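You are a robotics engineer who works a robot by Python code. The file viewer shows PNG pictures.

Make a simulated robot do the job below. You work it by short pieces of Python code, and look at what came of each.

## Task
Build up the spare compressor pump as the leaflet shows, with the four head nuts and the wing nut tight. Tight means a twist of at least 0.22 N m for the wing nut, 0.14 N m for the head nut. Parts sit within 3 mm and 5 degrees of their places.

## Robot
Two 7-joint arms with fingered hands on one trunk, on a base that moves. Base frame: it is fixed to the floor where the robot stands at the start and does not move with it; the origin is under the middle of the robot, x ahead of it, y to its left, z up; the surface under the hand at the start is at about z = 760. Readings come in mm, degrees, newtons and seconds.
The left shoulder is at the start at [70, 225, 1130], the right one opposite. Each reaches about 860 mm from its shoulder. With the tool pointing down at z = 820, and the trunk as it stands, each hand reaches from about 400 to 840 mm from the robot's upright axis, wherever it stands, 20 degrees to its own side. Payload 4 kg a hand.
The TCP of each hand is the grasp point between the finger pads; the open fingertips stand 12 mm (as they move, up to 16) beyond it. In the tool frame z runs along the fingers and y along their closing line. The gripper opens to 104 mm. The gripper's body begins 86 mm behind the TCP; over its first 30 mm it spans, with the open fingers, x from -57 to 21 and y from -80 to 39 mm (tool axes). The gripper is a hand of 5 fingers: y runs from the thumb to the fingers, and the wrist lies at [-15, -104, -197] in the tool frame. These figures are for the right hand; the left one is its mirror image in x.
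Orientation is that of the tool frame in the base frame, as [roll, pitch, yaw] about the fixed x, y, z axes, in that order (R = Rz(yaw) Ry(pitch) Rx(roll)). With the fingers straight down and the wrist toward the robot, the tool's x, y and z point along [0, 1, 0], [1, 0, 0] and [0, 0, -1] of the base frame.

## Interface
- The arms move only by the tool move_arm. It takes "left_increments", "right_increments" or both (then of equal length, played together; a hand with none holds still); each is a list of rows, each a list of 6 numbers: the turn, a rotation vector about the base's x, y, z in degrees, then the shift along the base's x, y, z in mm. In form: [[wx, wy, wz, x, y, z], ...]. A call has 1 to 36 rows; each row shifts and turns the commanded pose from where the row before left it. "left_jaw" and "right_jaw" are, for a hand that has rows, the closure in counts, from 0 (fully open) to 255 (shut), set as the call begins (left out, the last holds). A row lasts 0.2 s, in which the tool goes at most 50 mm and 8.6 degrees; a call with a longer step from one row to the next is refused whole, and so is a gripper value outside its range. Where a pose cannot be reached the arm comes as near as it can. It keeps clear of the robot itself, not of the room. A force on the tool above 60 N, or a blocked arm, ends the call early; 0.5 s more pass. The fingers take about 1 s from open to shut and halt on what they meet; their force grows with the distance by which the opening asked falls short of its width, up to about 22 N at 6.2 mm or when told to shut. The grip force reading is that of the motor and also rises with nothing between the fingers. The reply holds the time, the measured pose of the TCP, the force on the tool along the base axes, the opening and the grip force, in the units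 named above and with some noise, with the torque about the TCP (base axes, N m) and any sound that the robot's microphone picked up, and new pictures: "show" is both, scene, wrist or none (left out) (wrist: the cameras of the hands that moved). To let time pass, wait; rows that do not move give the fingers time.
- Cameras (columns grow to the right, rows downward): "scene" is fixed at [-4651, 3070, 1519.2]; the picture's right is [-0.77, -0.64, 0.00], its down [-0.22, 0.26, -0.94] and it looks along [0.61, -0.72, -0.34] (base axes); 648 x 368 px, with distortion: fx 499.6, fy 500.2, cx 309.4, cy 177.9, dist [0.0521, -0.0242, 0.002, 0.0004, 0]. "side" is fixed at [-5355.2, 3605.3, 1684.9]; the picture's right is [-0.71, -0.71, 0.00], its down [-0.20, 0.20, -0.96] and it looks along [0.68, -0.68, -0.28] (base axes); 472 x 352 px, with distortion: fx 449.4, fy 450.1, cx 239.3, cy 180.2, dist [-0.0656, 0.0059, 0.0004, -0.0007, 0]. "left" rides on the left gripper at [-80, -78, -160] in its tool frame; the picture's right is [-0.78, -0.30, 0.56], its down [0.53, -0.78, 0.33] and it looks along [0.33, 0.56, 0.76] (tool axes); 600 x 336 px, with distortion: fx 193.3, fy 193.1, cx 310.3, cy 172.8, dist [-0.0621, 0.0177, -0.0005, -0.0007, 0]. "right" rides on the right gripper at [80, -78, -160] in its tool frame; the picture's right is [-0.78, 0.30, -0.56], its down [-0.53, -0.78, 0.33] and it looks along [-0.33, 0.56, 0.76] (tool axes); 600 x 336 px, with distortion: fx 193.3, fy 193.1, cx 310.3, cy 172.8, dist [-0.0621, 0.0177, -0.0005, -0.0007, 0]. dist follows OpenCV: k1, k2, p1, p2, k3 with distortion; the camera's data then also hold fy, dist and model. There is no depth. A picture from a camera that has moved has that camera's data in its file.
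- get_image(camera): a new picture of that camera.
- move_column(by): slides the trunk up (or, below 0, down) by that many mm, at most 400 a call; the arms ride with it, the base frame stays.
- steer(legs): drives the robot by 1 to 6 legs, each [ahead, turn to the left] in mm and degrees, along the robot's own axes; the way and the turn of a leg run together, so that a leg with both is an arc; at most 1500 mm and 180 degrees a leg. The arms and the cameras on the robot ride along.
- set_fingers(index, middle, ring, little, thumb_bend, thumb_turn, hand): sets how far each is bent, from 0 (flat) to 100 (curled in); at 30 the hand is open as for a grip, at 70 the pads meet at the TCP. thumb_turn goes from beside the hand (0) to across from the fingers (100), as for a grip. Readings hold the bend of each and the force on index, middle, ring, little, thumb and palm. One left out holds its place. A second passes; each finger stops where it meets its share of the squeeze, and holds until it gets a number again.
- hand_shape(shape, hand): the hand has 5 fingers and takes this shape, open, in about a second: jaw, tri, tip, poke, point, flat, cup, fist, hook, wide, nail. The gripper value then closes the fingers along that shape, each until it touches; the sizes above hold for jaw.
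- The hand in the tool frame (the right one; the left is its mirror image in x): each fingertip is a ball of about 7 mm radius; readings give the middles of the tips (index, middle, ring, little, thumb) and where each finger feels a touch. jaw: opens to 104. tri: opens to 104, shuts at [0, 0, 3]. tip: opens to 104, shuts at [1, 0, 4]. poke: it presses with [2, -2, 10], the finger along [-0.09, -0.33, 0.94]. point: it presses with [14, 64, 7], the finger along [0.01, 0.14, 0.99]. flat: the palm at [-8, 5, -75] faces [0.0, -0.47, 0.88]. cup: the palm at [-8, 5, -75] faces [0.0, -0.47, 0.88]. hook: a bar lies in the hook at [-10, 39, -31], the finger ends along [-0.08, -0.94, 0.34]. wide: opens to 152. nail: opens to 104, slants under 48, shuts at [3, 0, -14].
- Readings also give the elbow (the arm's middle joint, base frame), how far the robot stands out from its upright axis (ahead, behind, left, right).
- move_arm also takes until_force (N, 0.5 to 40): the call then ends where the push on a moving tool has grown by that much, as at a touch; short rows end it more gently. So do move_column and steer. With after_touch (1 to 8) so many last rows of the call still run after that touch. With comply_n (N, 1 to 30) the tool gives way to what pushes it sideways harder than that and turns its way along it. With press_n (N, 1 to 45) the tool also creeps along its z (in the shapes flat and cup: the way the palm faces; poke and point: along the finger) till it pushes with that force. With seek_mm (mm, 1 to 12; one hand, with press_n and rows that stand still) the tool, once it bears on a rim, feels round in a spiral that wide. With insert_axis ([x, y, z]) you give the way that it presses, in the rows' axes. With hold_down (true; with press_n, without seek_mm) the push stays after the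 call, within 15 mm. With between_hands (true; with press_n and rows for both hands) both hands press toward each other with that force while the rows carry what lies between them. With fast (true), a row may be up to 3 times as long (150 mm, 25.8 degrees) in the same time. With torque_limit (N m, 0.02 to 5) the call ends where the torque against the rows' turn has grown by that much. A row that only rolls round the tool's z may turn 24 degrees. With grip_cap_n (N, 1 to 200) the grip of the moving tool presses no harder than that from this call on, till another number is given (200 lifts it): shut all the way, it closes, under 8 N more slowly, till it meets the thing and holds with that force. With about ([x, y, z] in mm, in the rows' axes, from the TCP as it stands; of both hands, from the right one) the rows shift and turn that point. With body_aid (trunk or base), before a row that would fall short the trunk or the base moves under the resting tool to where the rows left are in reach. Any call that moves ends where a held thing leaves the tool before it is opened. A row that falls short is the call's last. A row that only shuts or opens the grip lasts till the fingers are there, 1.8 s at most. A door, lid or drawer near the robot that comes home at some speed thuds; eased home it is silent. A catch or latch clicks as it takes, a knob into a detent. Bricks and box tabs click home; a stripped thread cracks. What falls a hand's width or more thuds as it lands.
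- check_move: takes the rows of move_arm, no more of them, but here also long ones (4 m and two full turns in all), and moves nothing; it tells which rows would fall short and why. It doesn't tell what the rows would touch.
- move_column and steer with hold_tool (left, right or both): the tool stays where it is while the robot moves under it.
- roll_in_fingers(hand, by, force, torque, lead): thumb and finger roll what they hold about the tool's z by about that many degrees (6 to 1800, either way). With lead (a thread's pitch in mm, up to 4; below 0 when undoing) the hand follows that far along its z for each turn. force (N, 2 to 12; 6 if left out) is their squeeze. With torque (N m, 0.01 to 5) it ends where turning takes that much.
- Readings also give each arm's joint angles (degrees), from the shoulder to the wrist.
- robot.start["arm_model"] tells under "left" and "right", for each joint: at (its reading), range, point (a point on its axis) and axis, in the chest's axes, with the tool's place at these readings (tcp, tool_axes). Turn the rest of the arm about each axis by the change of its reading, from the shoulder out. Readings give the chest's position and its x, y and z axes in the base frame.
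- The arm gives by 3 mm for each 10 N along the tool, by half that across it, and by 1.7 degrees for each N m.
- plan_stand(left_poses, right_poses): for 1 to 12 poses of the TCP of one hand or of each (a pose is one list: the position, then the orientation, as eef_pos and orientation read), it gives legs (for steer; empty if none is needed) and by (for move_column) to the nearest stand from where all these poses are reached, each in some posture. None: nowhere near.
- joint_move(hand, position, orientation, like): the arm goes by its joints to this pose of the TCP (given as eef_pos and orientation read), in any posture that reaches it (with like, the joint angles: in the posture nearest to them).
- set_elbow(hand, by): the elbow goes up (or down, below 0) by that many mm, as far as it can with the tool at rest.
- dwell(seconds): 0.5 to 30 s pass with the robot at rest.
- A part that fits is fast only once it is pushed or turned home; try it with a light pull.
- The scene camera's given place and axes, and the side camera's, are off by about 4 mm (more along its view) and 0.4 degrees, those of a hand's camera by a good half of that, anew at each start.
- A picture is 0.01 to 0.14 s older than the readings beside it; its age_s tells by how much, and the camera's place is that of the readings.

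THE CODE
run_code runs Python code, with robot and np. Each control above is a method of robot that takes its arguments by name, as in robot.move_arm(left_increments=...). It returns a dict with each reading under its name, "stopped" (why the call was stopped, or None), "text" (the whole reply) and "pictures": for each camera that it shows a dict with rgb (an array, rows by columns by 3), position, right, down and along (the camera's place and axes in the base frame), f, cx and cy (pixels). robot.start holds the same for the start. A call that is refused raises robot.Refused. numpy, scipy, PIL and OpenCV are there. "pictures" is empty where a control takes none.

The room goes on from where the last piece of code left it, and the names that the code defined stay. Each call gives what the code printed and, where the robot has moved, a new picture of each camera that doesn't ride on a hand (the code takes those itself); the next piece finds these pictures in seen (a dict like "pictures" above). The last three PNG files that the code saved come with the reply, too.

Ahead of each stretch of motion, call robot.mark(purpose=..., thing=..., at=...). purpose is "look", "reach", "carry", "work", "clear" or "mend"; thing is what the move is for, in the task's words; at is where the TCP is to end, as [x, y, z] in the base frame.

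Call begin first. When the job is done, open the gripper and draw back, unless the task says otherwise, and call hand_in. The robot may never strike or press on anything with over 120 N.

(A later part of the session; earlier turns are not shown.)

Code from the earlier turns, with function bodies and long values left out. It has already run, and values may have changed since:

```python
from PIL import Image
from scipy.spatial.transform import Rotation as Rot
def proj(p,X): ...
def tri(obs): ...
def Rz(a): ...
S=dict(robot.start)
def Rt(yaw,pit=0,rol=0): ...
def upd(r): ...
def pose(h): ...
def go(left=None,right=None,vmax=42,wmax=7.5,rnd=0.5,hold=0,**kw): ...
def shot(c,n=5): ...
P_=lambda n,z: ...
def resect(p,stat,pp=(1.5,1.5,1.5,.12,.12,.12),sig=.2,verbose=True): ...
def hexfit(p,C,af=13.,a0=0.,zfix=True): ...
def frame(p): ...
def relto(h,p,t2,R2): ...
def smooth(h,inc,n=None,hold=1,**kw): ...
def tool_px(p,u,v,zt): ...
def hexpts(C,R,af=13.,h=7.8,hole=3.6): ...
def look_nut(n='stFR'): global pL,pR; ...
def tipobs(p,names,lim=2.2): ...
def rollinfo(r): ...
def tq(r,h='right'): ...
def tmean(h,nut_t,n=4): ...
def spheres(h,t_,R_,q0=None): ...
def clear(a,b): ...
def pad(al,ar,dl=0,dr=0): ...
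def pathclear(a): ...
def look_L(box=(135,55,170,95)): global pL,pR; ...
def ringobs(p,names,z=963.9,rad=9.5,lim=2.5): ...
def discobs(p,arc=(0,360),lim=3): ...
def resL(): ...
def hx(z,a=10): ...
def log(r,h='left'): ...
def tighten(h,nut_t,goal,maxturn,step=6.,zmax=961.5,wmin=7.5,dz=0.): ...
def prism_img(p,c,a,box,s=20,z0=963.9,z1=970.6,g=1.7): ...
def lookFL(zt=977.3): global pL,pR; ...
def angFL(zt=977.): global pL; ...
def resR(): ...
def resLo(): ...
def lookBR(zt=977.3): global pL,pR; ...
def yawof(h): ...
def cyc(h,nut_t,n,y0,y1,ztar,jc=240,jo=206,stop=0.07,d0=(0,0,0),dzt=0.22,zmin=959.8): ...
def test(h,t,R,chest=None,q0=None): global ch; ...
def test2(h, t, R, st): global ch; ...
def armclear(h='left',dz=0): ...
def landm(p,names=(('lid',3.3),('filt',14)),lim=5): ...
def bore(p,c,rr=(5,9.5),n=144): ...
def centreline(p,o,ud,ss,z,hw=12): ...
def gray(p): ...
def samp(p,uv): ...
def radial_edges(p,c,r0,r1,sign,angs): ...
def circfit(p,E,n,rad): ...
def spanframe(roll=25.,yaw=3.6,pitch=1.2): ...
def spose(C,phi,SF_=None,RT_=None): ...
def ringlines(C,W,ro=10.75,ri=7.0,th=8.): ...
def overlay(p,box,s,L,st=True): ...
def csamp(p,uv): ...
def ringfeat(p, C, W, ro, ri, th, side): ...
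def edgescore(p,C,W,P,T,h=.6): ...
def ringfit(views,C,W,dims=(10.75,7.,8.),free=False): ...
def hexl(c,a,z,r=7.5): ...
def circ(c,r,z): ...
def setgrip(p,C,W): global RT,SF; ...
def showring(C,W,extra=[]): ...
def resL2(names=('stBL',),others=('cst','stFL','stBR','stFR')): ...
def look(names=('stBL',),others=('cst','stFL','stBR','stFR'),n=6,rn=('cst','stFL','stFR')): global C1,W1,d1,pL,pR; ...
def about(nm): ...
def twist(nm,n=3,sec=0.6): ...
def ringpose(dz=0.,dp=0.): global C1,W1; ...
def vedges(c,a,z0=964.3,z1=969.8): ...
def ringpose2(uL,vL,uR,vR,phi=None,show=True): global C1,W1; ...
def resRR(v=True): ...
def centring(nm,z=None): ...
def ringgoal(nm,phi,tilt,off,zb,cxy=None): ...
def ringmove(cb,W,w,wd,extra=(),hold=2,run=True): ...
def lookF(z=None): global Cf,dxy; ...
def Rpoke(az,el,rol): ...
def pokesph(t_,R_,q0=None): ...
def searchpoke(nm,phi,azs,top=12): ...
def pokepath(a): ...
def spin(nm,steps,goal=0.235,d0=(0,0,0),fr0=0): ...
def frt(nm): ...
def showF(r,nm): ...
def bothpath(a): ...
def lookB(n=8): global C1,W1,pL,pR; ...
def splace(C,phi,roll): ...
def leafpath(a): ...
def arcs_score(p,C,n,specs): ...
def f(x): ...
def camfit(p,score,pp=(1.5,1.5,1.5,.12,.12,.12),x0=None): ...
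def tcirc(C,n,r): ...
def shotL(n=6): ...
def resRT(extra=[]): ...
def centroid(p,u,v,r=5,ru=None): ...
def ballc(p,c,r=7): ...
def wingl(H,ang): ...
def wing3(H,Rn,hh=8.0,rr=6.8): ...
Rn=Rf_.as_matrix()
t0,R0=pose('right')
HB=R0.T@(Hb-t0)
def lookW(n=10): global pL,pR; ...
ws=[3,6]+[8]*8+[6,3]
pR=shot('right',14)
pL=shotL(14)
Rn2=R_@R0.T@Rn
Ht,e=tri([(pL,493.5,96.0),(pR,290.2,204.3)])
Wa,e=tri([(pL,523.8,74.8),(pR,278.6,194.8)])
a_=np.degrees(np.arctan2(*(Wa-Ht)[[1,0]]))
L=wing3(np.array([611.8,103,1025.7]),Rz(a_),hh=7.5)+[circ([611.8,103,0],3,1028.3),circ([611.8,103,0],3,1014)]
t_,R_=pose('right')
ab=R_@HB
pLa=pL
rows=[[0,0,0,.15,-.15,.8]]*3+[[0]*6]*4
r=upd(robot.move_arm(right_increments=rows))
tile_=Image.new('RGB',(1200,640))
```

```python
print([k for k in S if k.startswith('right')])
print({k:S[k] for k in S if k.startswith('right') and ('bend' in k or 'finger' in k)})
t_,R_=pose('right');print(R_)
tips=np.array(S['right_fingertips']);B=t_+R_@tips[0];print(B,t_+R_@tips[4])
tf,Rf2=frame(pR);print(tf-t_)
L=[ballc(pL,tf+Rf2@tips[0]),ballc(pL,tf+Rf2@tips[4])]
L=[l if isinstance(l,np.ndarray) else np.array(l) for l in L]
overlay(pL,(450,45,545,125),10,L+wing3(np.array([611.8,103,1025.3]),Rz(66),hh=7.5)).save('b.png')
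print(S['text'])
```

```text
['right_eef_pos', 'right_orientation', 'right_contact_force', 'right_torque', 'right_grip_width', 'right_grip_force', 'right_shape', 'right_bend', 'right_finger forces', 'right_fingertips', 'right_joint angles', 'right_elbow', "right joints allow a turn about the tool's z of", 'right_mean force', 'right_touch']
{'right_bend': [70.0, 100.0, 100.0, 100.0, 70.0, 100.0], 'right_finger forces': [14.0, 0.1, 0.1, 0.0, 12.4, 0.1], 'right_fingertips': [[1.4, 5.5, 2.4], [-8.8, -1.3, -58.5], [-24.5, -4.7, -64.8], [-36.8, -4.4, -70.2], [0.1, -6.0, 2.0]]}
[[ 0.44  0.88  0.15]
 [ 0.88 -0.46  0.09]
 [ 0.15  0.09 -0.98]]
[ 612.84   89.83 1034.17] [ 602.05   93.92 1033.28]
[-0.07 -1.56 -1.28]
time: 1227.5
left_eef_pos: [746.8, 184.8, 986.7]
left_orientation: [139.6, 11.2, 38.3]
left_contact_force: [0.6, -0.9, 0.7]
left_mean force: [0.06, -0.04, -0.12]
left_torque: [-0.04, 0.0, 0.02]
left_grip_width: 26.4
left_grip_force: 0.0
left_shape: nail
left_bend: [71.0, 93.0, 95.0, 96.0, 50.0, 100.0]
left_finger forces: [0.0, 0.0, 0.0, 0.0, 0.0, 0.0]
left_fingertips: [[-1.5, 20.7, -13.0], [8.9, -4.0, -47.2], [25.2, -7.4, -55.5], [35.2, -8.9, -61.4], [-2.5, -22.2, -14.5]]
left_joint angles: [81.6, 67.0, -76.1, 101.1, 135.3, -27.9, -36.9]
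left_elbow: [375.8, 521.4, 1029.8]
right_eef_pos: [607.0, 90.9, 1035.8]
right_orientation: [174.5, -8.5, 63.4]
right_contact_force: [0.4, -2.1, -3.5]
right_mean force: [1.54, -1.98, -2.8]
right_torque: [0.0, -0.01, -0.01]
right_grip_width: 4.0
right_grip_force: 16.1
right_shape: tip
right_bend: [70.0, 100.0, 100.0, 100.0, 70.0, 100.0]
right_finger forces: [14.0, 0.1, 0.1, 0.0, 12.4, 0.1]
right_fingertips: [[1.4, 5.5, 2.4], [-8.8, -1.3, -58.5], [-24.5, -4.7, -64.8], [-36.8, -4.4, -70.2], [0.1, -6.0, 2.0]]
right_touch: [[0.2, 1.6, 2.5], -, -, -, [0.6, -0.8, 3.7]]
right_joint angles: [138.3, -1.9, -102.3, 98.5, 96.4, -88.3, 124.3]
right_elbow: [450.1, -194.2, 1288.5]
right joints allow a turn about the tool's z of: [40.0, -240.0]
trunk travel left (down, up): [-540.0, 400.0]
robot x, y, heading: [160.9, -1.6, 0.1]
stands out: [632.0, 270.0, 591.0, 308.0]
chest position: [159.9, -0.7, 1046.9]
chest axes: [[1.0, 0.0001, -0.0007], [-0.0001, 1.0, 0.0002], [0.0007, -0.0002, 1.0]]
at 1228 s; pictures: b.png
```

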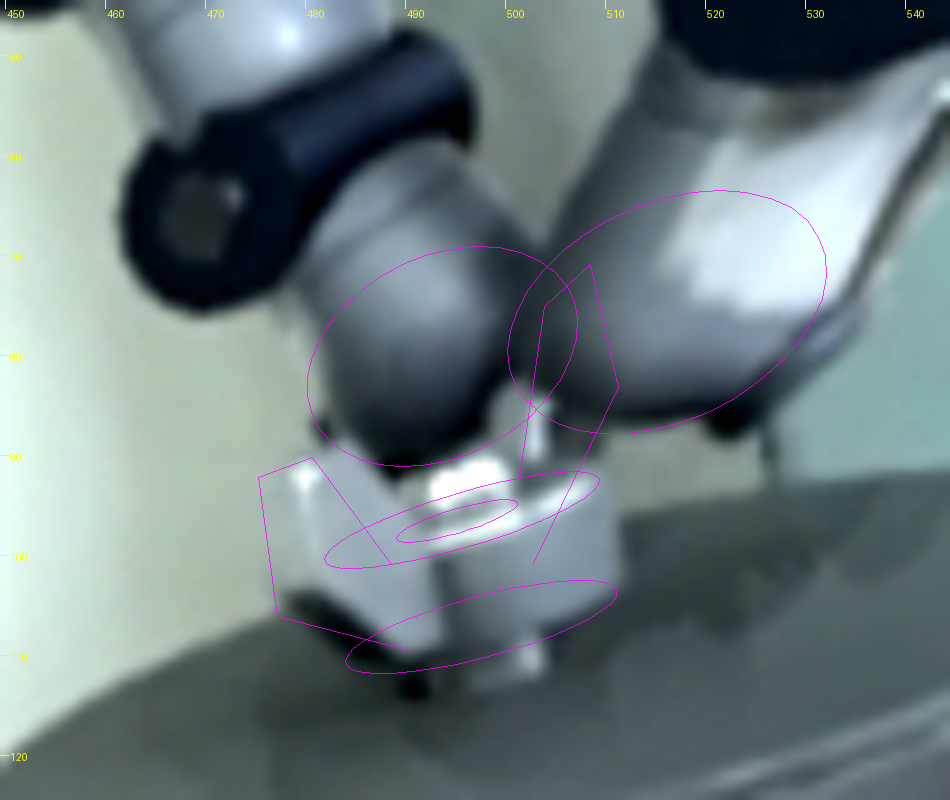

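```python
robot.mark(purpose='work',thing='wing nut',at=[612,103,1031])
r=upd(robot.set_fingers(hand='right',index=70,thumb_bend=30));log(r,'right');print(r['right_bend'],r['right_fingertips'])
from scipy.spatial.transform import Slerp
CS=np.array([612.0,103.8])
def circle_rows(n,dth,r1,z1,dz,R1,ramp=4,ball=None):
    t_,R_=pose('right');b=np.array(S['right_fingertips'][0]) if ball is None else np.array(ball)
    B=t_+R_@b;d=B[:2]-CS;r0=np.hypot(*d);th0=np.degrees(np.arctan2(d[1],d[0]));z0=B[2]
    rv=Rot.from_matrix(R1@R_.T).as_rotvec();rows=[];tp,Rp=t_,R_
    for k in range(1,n+1):
        s=min(1,k/ramp);th=np.radians(th0-dth*k);rr=r0+(r1-r0)*s
        Bk=np.r_[CS+rr*np.array([np.cos(th),np.sin(th)]),z0+(z1-z0)*s+dz*k*dth/360]
        u=k/n;Rk=Rot.from_rotvec(rv*(0.5*u+0.5*u*u*(3-2*u))).as_matrix()@R_
        tk=Bk-Rk@b;rows.append(np.r_[Rot.from_matrix(Rk@Rp.T).as_rotvec(degrees=True),tk-tp].round(3).tolist());tp,Rp=tk,Rk
    print('start r %.1f th %.0f z %.1f -> end th %.0f'%(r0,th0,z0,(th0-dth*n)%360),'tcp',tp.round(1))
    return rows
rows=circle_rows(30,30,16.8,1031.8,-1,Rt(60))
print(robot.check_move(right_increments=rows)['text'][:400])
print(pathclear({'right_increments':rows,'left_increments':[[0]*6]*len(rows)}))
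lookW()
```

```text
t1228.8 [605.7, 89.6, 1037.3] yaw-26.5 F [1.28, -1.21, -0.8] T [0.02, 0.01, -0.03] w 47.9 g 0.2 ff 0.9 0.0 tips [7.0, 6.0, 4.3] [-7.9, -55.2, 2.1] touch [2.4, 2.0, 5.5] None 
[70.0, 100.0, 100.0, 100.0, 33.0, 100.0] [[7.0, 6.0, 4.3], [-8.8, -1.3, -58.5], [-24.5, -4.7, -64.8], [-36.1, -5.3, -70.1], [-7.9, -55.2, 2.1]]
start r 10.7 th -75 z 1034.7 -> end th 105 tcp [ 610.8  111.3 1033.6]
every row is in reach
right fingertips at the last pose, as now bent (base frame): [[608.0, 121.0, 1029.0], [618.0, 106.0, 1091.0], [630.0, 95.0, 1098.0], [639.0, 89.0, 1103.0], [590.0, 60.0, 1031.0]]
[(111, 78, 12), (114, 78, 10), (114, 78, 6), (112, 78, 3), (106, 78, 1), (102, 78, 2), (97, 78, 6), (92, 78, 9), (92, 78, 13), (96, 78, 14), (103, 78, 14), (110, 78, 12), (115, 78, 8), (117, 78, 4), (115, 78, 2), (109, 78, 1), (100, 78, 3), (91, 78, 7), (83, 78, 11), (80, 78, 13), (80, 78, 14), (84, 78, 13), (92, 78, 10), (99, 78, 6), (106, 78, 2), (109, 78, 0), (106, 78, 0), (99, 78, 2), (90, 78, 6), (81, 78, 10)]
at 1229 s; pictures: scene, side, b.png, c.png
```

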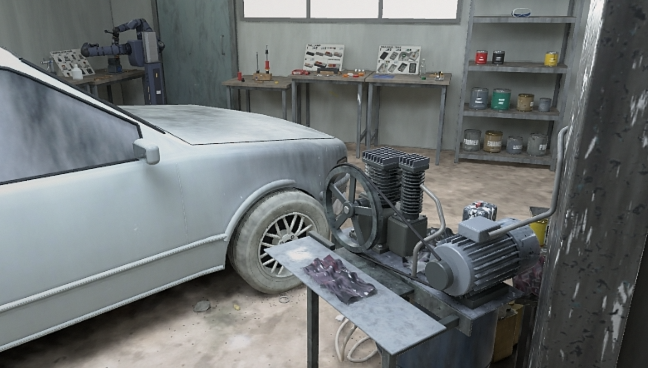

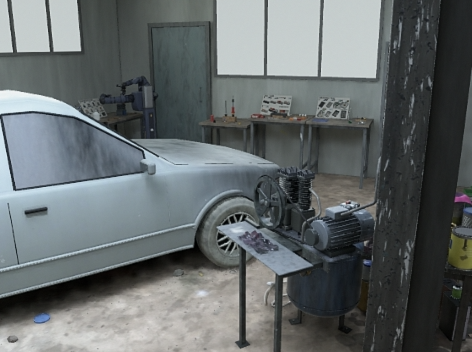

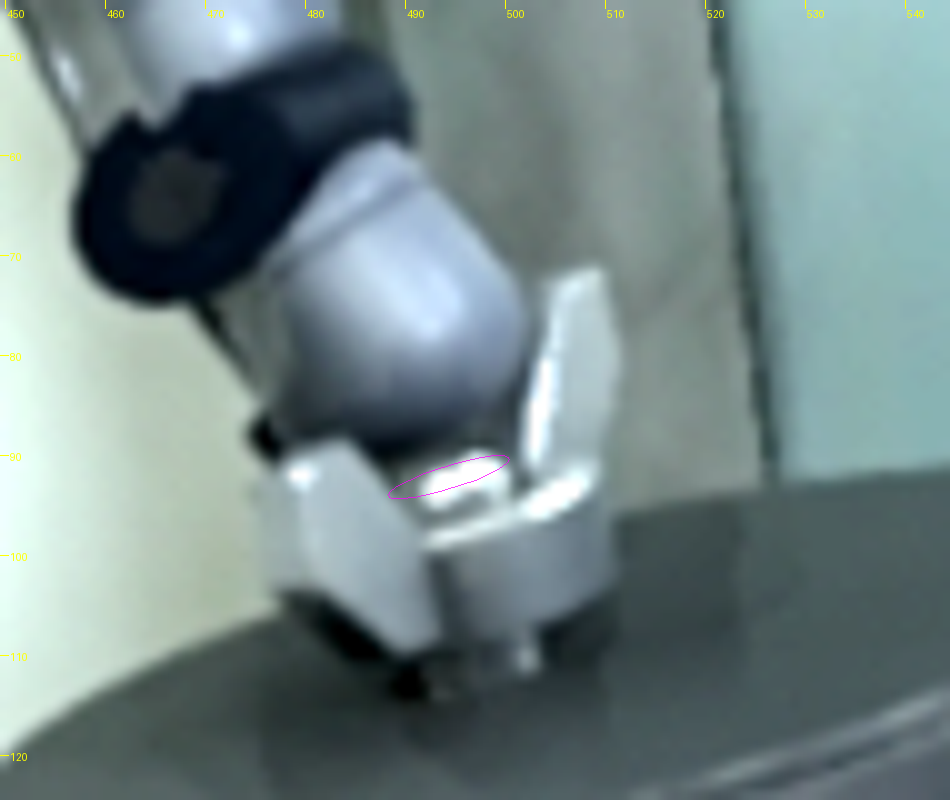

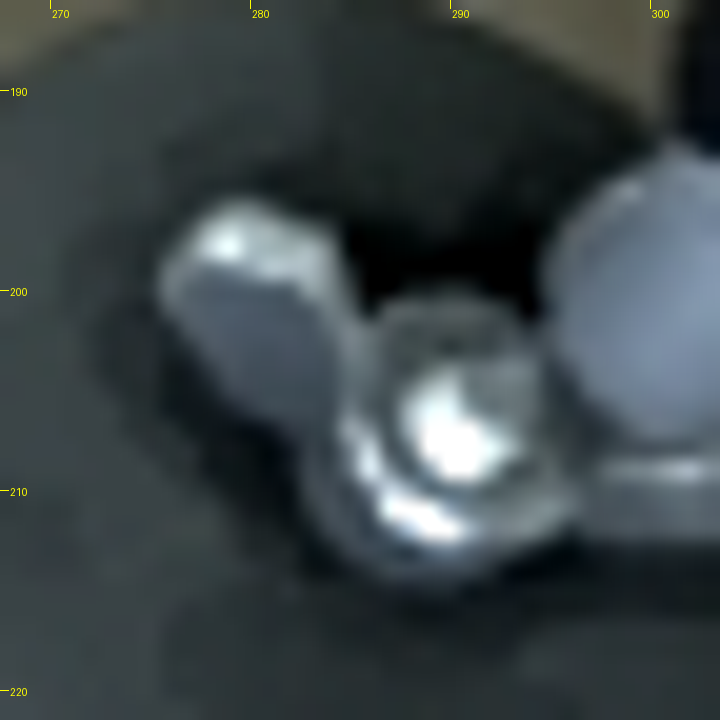

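```python
Bc,e=tri([(pL,490,77.5),(pR,301.5,200.3)]);print(Bc,e)
t_,R_=pose('right');print(t_+R_@np.array(S['right_fingertips'][0]))
BI=np.array([6.8,6.0,4.3])
pL0=pL
rows=circle_rows(30,30,16.6,1031.6,-1,Rt(60),ramp=3,ball=BI)
r=upd(robot.move_arm(right_increments=rows+[[0]*6]*2,until_force=5));log(r,'right')
lookW()
```

```text
[ 612.75   94.66 1036.56] [[1.4, -0.1], [-0.0, -0.7]]
[ 614.75   93.44 1034.68]
start r 10.9 th -76 z 1034.7 -> end th 104 tcp [ 610.8  111.3 1033.4]
t1232.7 [621.1, 102.7, 1032.7] yaw-3.9 F [-0.5, 0.5, 0.1] T [0.02, -0.01, -0.03] w 45.7 g 0.0 ff 0.0 0.0 tips [5.1, 2.6, 2.5] [-8.2, -57.4, 2.4] touch None None stopped in row 10 (right hand): the force on the tool changed by as much as was asked; the commanded pose now lies on the row's line, as far along as the tool got
at 1233 s; pictures: scene, side, b.png, c.png
```

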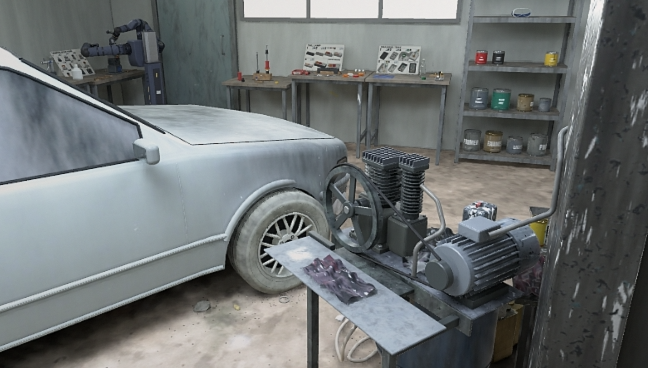

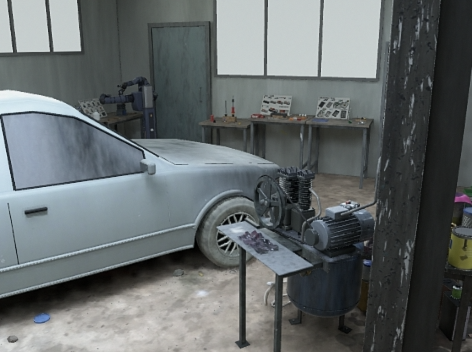

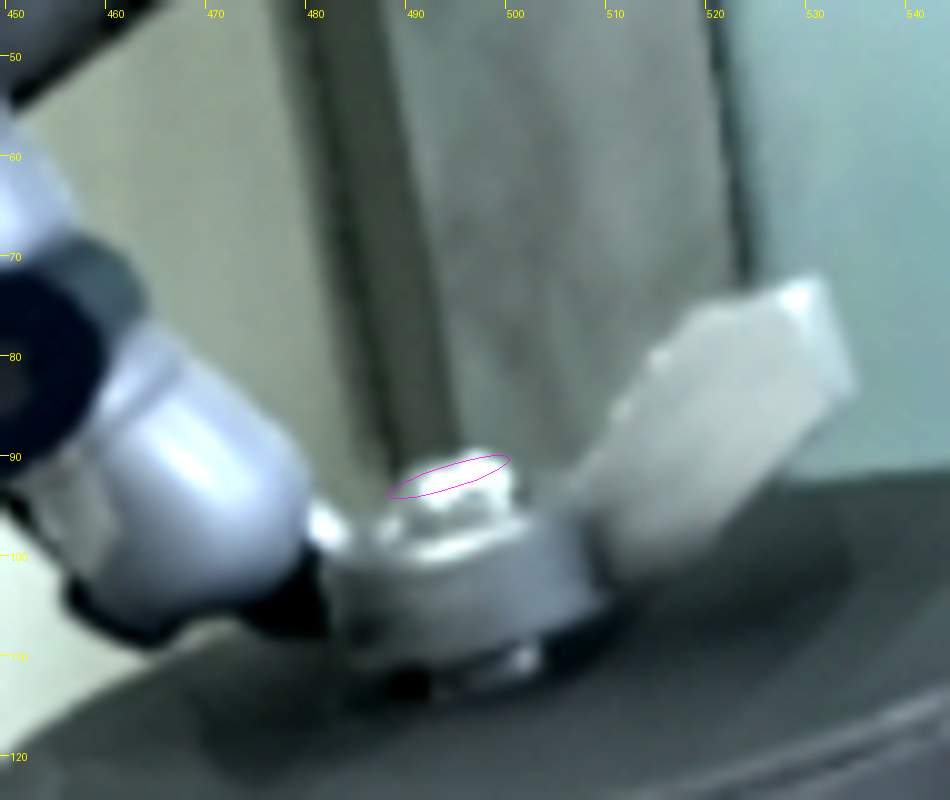

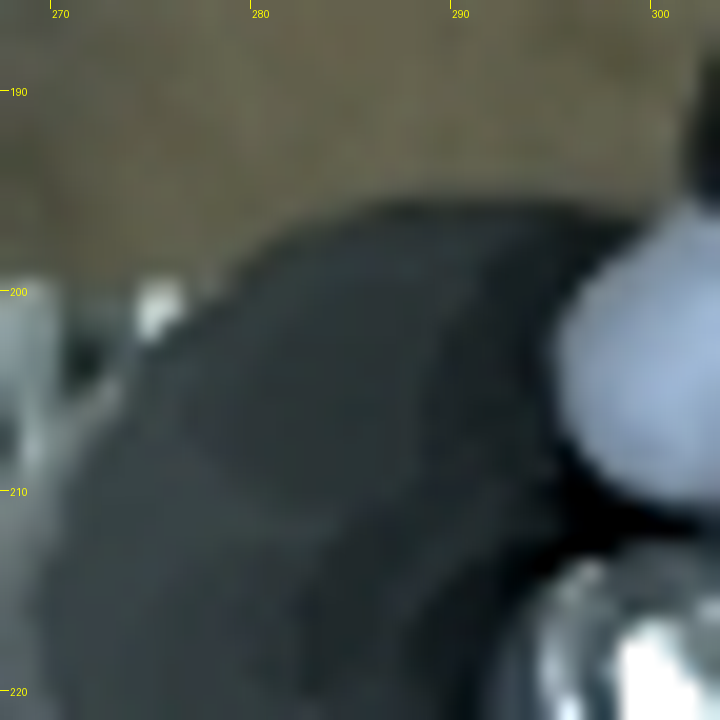

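```python
pL=shotL(14);pR=shot('right',10)
Bc,e=tri([(pL,468.0,97.5),(pR,302.0,204.0)]);print(Bc,e)
t_,R_=pose('right');print(t_+R_@np.array(S['right_fingertips'][0]),frame(pR)[0]-t_)
L=wing3(np.array([611.7,103,1024.6]),Rz(164),hh=7.5)+[circ([611.8,103,0],3,1028.3),circ([611.8,103,0],6.8,1014)]
overlay(pL,(450,62,545,125),10,L).save('b.png')
overlay(pR,(275,185,335,245),13,L).save('c.png')
```

```text
[ 624.33  107.24 1030.57] [[1.2, 0.1], [0.3, -0.7]]
[ 624.27  107.79 1030.96] [ 0.5  -0.29 -1.06]
at 1233 s; pictures: b.png, c.png
```

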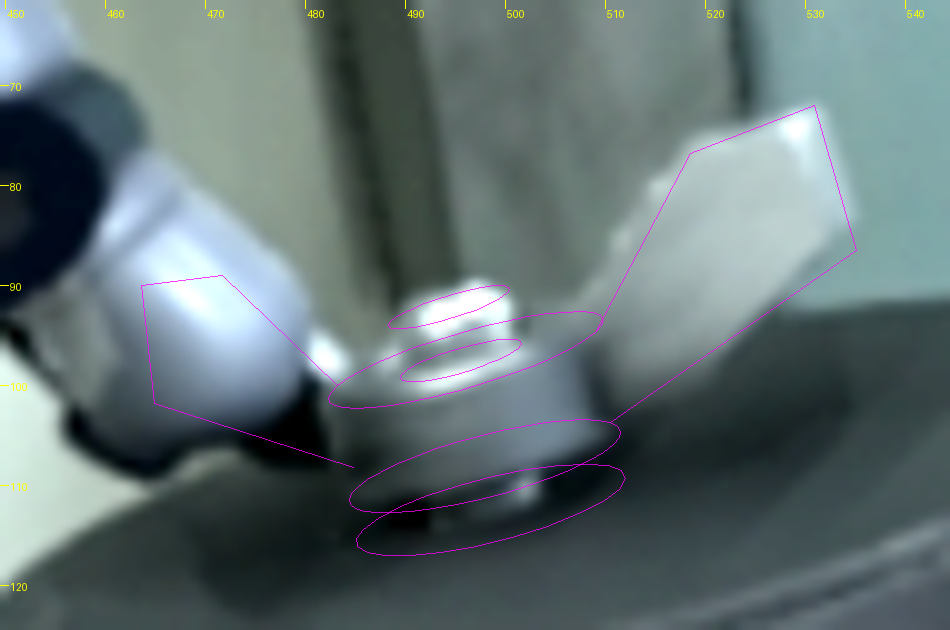

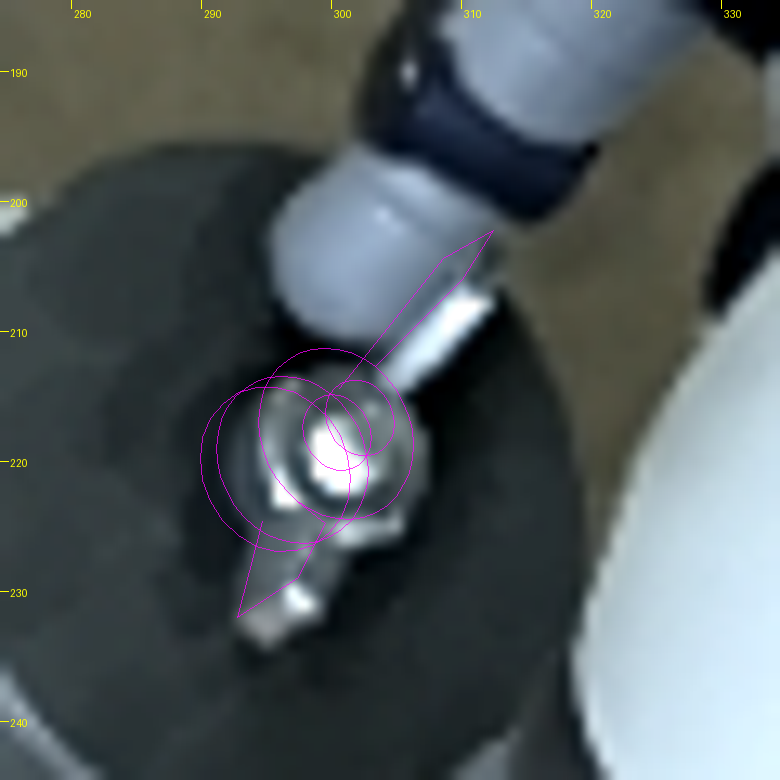

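```python
BI=np.array([5.1,2.6,2.5])
rows=circle_rows(34,30,16.2,1030.8,-1,Rt(70),ramp=2,ball=BI)
print(robot.check_move(right_increments=rows)['text'][:60])
print(min(x[0] for x in pathclear({'right_increments':rows,'left_increments':[[0]*6]*len(rows)})))
r=upd(robot.move_arm(right_increments=rows+[[0]*6]*2,until_force=6));log(r,'right')
def lookW(n=10,top=None,ang=None):
    global pR,pL
    pR=shot('right',n);pL=shotL(n)
    L=[circ([611.8,103,0],3,1028.3),circ([611.8,103,0],6.8,1014)]
    if top: L+=wing3(np.array([611.7,103,top]),Rz(ang),hh=7.5)
    overlay(pL,(450,62,545,125),10,L).save('b.png')
    overlay(pR,(265,175,345,250),10,L if top else []).save('c.png')
lookW()
```

```text
start r 12.9 th 18 z 1031.0 -> end th 78 tcp [ 619.3  115.5 1030.5]
every row is in reach
right fingertips at the last pose, as 
70
t1235.3 [599.2, 85.7, 1033.9] yaw3.9 F [0.8, 0.0, 0.3] T [0.02, -0.03, 0.01] w 48.2 g 0.0 ff 0.5 0.0 tips [4.3, 4.2, 3.4] [-8.3, -57.1, 1.6] touch [11.0, 2.0, 2.1] None stopped in row 7 (right hand): the force on the tool changed by as much as was asked; the commanded pose now lies on the row's line, as far along as the tool got
at 1235 s; pictures: scene, side, b.png, c.png
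```

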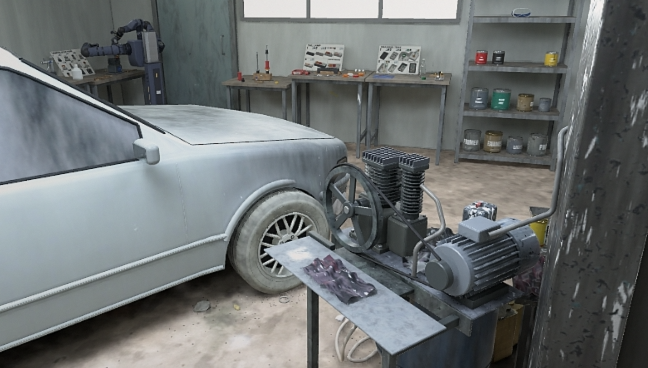

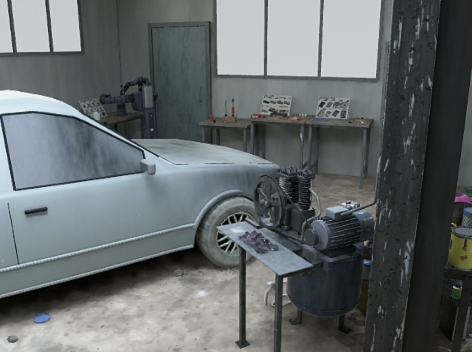

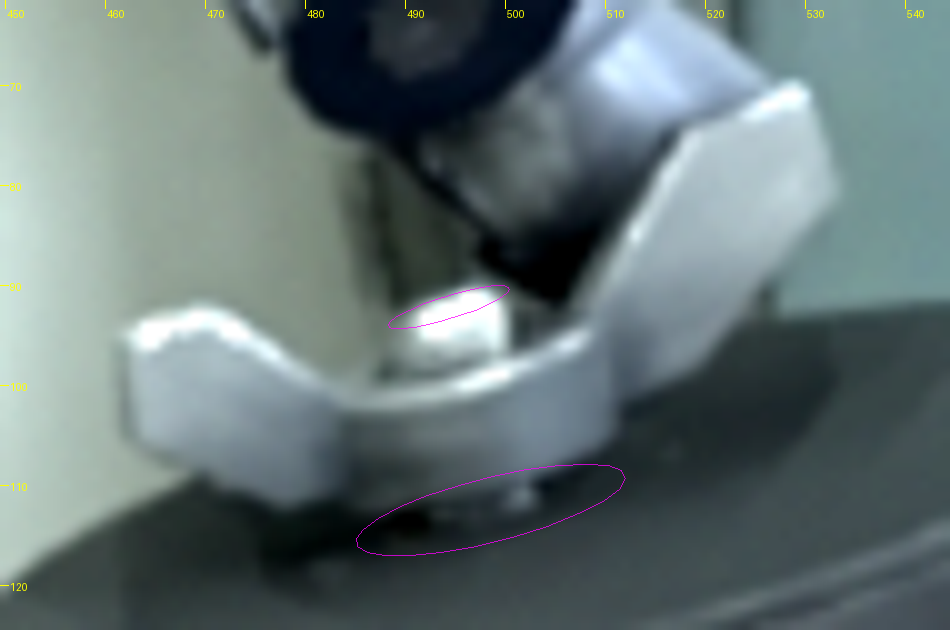

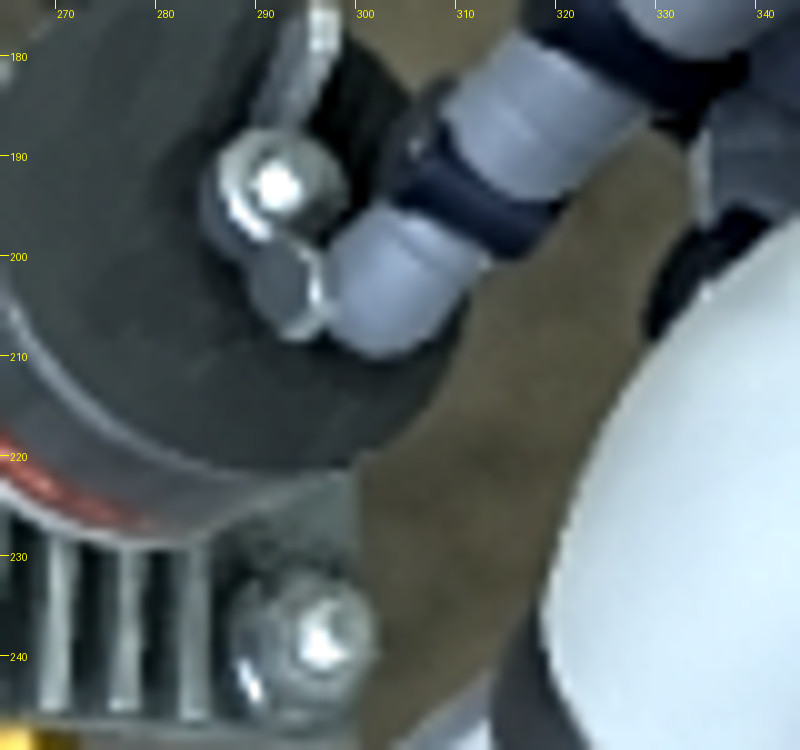

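```python
rows=circle_rows(36,26,16.4,1030.3,-1,Rt(70),ramp=2,ball=BI)
print(robot.check_move(right_increments=rows)['text'][:60])
r=upd(robot.move_arm(right_increments=rows,until_force=8));log(r,'right')
lookW()
```

```text
start r 16.3 th -129 z 1032.1 -> end th 15 tcp [ 631.8  103.8 1030.2]
every row is in reach
right fingertips at the last pose, as 
t1240.2 [606.4, 81.6, 1030.8] yaw27.2 F [1.8, -2.7, 0.9] T [0.01, -0.03, -0.06] w 53.4 g 1.7 ff 4.0 0.0 tips [4.9, 9.0, 5.2] [-8.3, -57.1, 1.6] touch [9.2, 10.0, 7.2] None stopped in row 15 (right hand): the force on the tool changed by as much as was asked; the commanded pose now lies on the row's line, as far along as the tool got
at 1240 s; pictures: scene, side, b.png, c.png
```

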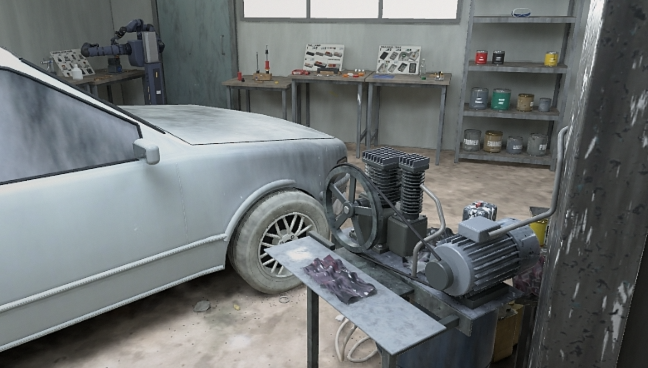

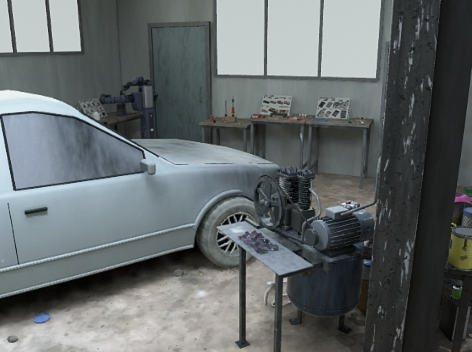

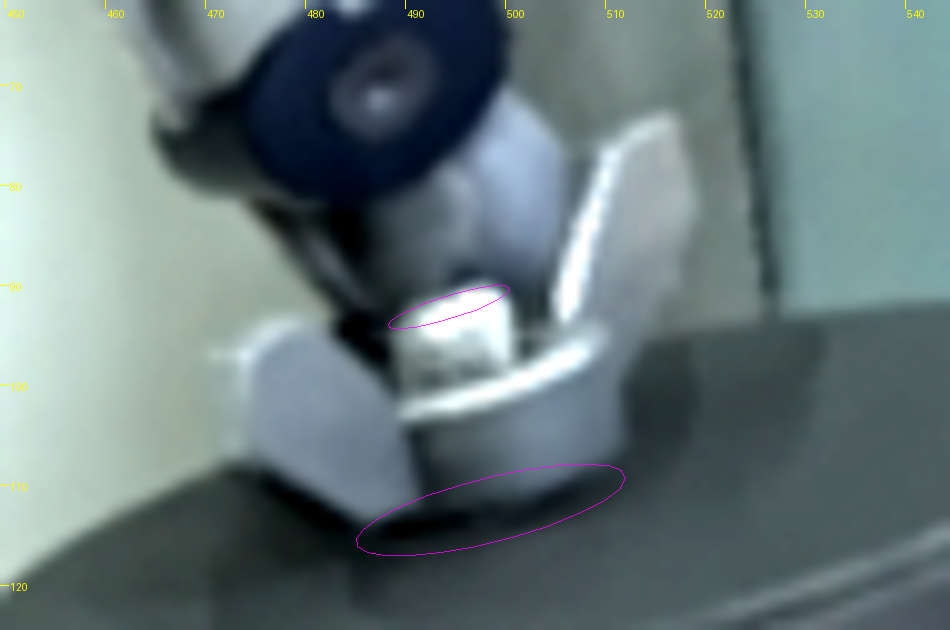

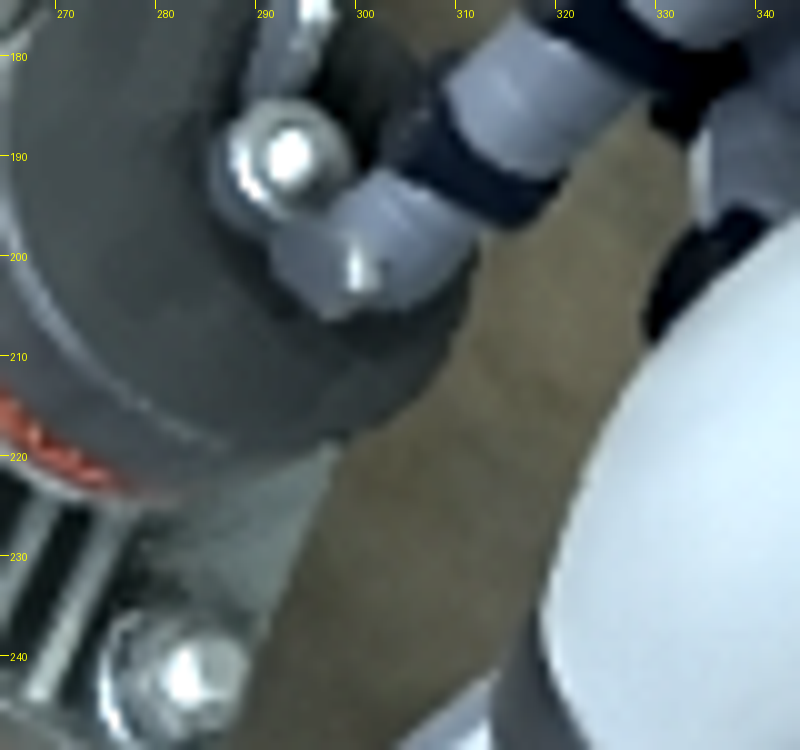

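```python
def circle2(n,dth,z1,R1,ball,r1=16.4,bump=2.6,ramp=2):
    t_,R_=pose('right');b=np.array(ball);B=t_+R_@b;d=B[:2]-CS;r0=np.hypot(*d);th0=np.degrees(np.arctan2(d[1],d[0]));z0=B[2]
    rv=Rot.from_matrix(R1@R_.T).as_rotvec();rows=[];tp,Rp=t_,R_
    for k in range(1,n+1):
        u=k/n;Rk=Rot.from_rotvec(rv*u).as_matrix()@R_;yw=np.degrees(np.arctan2(Rk[1,1],Rk[0,1]))
        s=min(1,k/ramp);th=th0-dth*k;rt=r1+bump*max(0,np.cos(np.radians(th-yw+165)));rr=r0+(rt-r0)*s
        Bk=np.r_[CS+rr*np.array([np.cos(np.radians(th)),np.sin(np.radians(th))]),z0+(z1-z0)*s-k*dth/360]
        tk=Bk-Rk@b;rows.append(np.r_[Rot.from_matrix(Rk@Rp.T).as_rotvec(degrees=True),tk-tp].round(3).tolist());tp,Rp=tk,Rk
    print('start r %.1f th %.0f z %.1f'%(r0,th0,z0));return rows
pLp=pL
rows=circle2(30,25,1029.8,Rt(80),BI)
print(robot.check_move(right_increments=rows)['text'][:60])
r=upd(robot.move_arm(right_increments=rows,until_force=8));log(r,'right')
lookW()
```

```text
start r 17.2 th -109 z 1028.7
every row is in reach
right fingertips at the last pose, as 
t1241.3 [600.7, 82.3, 1030.8] yaw29.0 F [0.0, 1.2, 0.5] T [0.04, -0.04, 0.03] w 52.0 g 0.0 ff 0.0 0.1 tips [4.2, 7.7, 4.9] [-8.3, -57.1, 1.6] touch None None stopped in row 2 (right hand): the force on the tool changed by as much as was asked; the commanded pose now lies on the row's line, as far along as the tool got
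at 1241 s; pictures: scene, side, b.png, c.png
```

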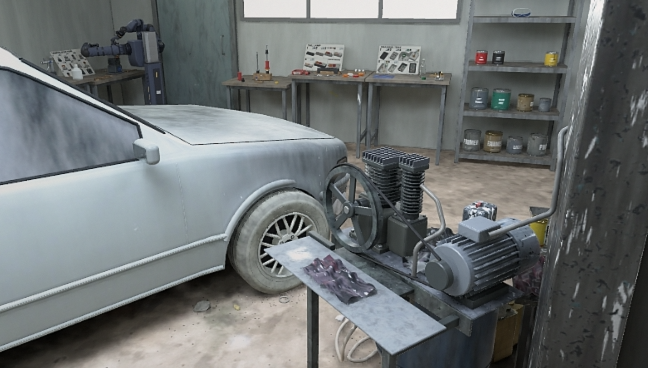

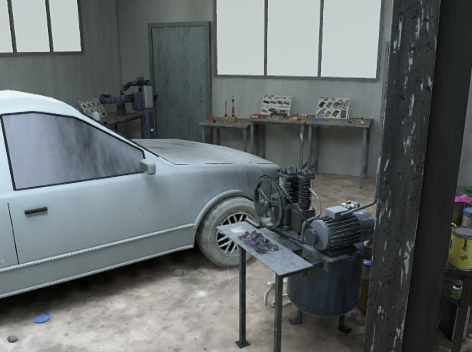

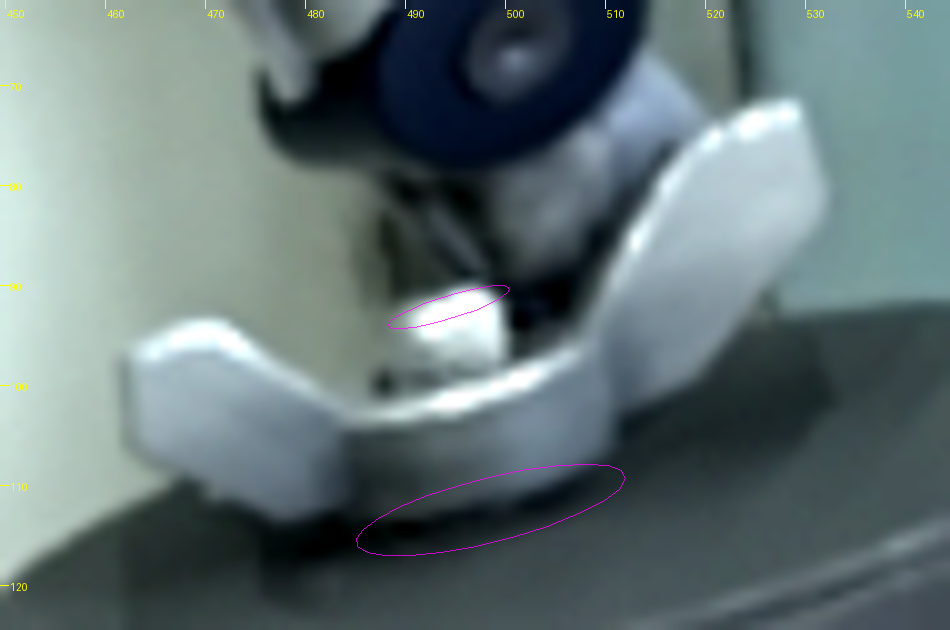

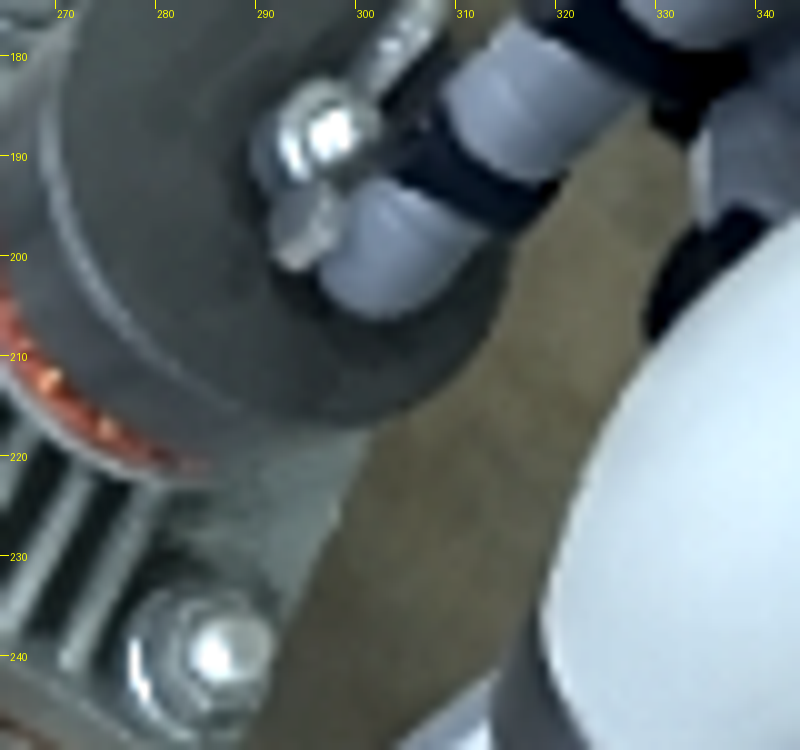

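```python
def wfit(pl,top0,ang0,show=True):
    # match the wing outline in the left picture
    ims=[]
    L=wing3(np.array([611.7,103,top0]),Rz(ang0),hh=7.5)
    return overlay(pl,(450,62,545,125),10,L)
pL=shotL(12);pR=shot('right',10)
wfit(pL,1023.3,24).save('b.png')
overlay(pR,(275,160,335,215),14,wing3(np.array([611.7,103,1023.3]),Rz(24),hh=7.5)).save('c.png')
for a_ in (18,21,24,27,30): print(a_,proj(pL,np.array([611.7,103,1023.3])+np.array([[17,0,10.3],[-17,0,10.3]])@Rz(a_).T).round(1).tolist())
```

```text
18 [[461.8, 95.7], [530.5, 70.5]]
21 [[462.1, 95.9], [529.7, 70.5]]
24 [[462.5, 96.1], [528.9, 70.4]]
27 [[462.9, 96.2], [527.9, 70.5]]
30 [[463.5, 96.4], [526.8, 70.5]]
at 1241 s; pictures: b.png, c.png
```

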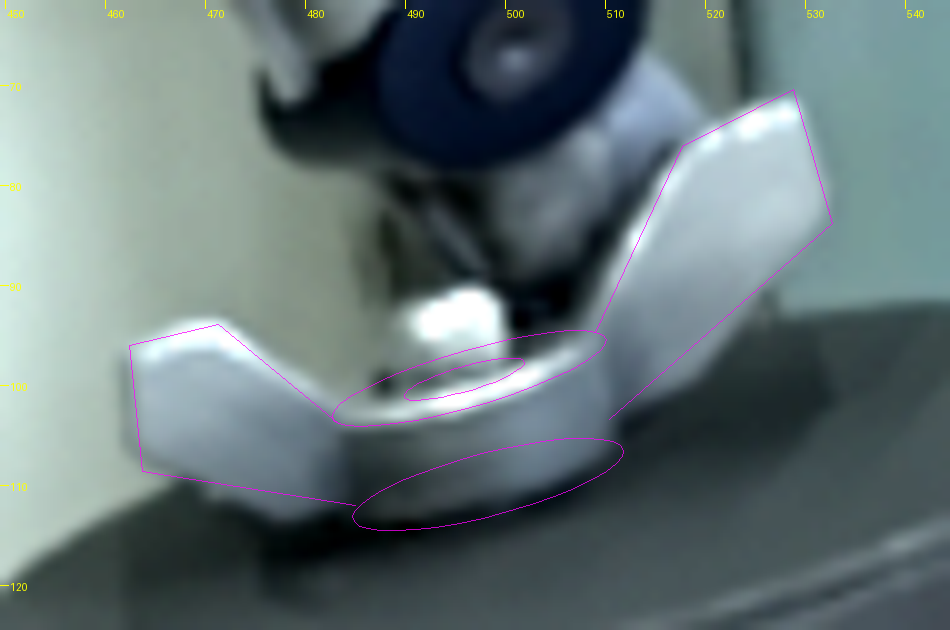

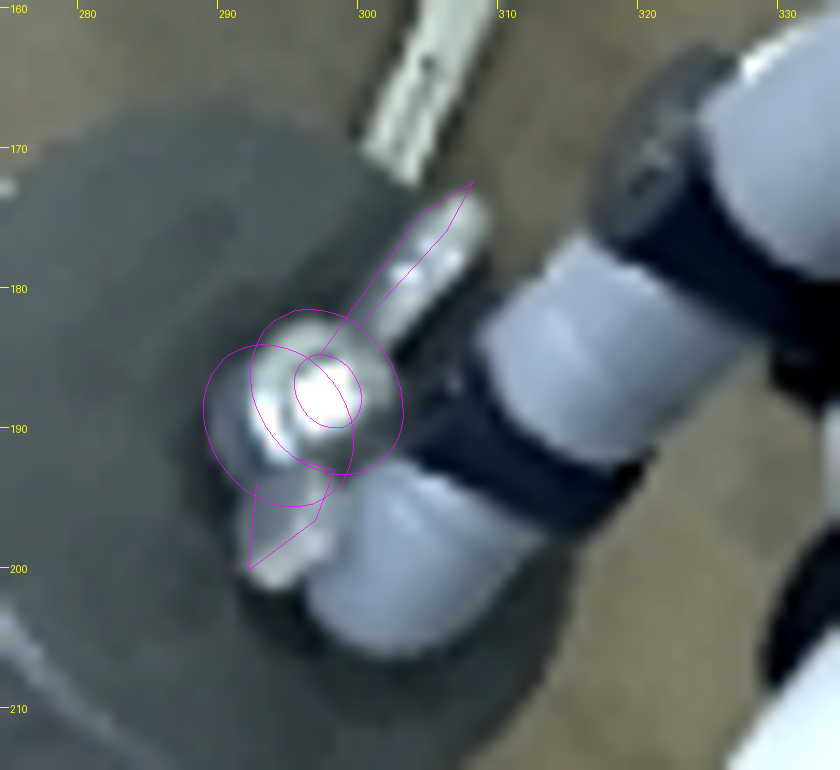

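```python
robot.mark(purpose='reach',thing='wing nut',at=[612,103,1033])
r=smooth('right',[0,0,4,2,-1,16],n=3,hold=0)
r=go(right=[(np.array([612.3,103.3,1047.]),Rt(70))],vmax=12,wmax=8,hold=2,right_jaw=216,grip_cap_n=200);log(r,'right');print(r['right_fingertips'],r['right_shape'],r['right_bend'])
pR=shot('right',10);pL=shotL(10)
tf,Rf2=frame(pR);tips=np.array(S['right_fingertips']);print(tf,[(tf+Rf2@tips[i]) for i in (0,4)])
W_=wing3(np.array([611.7,103,1023.1]),Rz(23),hh=7.5)
overlay(pL,(440,40,560,125),8,W_+[ballc(pL,tf+Rf2@tips[i],6.5) for i in (0,4)]).save('b.png')
overlay(pR,(265,175,335,240),12,W_+[ballc(pR,tf+Rf2@tips[i],6.5) for i in (0,4)]).save('c.png')
```

```text
t 1242.5 stopped None
  right [602.0, 79.8, 1047.0] [176.0, -2.4, 123.3] F [0.1, -0.9, -0.4] T [0.03, 0.02, -0.01] w 52.3 g 0.0 ff [0.0, 0.1, 0.0, 0.1, 0.1, 0.0]
t 1244.5 stopped None
  right [611.8, 104.0, 1047.3] [179.8, 0.0, 160.1] F [-1.3, 1.2, 0.0] T [-0.03, -0.01, 0.0] w 14.0 g 0.0 ff [0.0, 0.0, 0.0, 0.0, 0.0, 0.0]
t1244.5 [611.8, 104.0, 1047.3] yaw70.1 F [0.05, 0.0, 0.2] T [-0.03, -0.01, 0.0] w 14.0 g 0.0 ff 0.0 0.0 tips [1.8, 15.0, 4.0] [-0.7, -14.2, 3.1] touch None None 
[[1.8, 15.0, 4.0], [-9.2, -4.3, -46.5], [-25.3, -6.3, -55.6], [-36.0, -7.6, -61.8], [-0.7, -14.2, 3.1]] tip [64.0, 93.0, 95.0, 96.0, 65.0, 100.0]
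[ 612.63  103.75 1044.54] [array([ 616.03,  118.48, 1040.56]), array([ 608.49,   90.16, 1041.41])]
at 1245 s; pictures: scene, side, b.png, c.png
```

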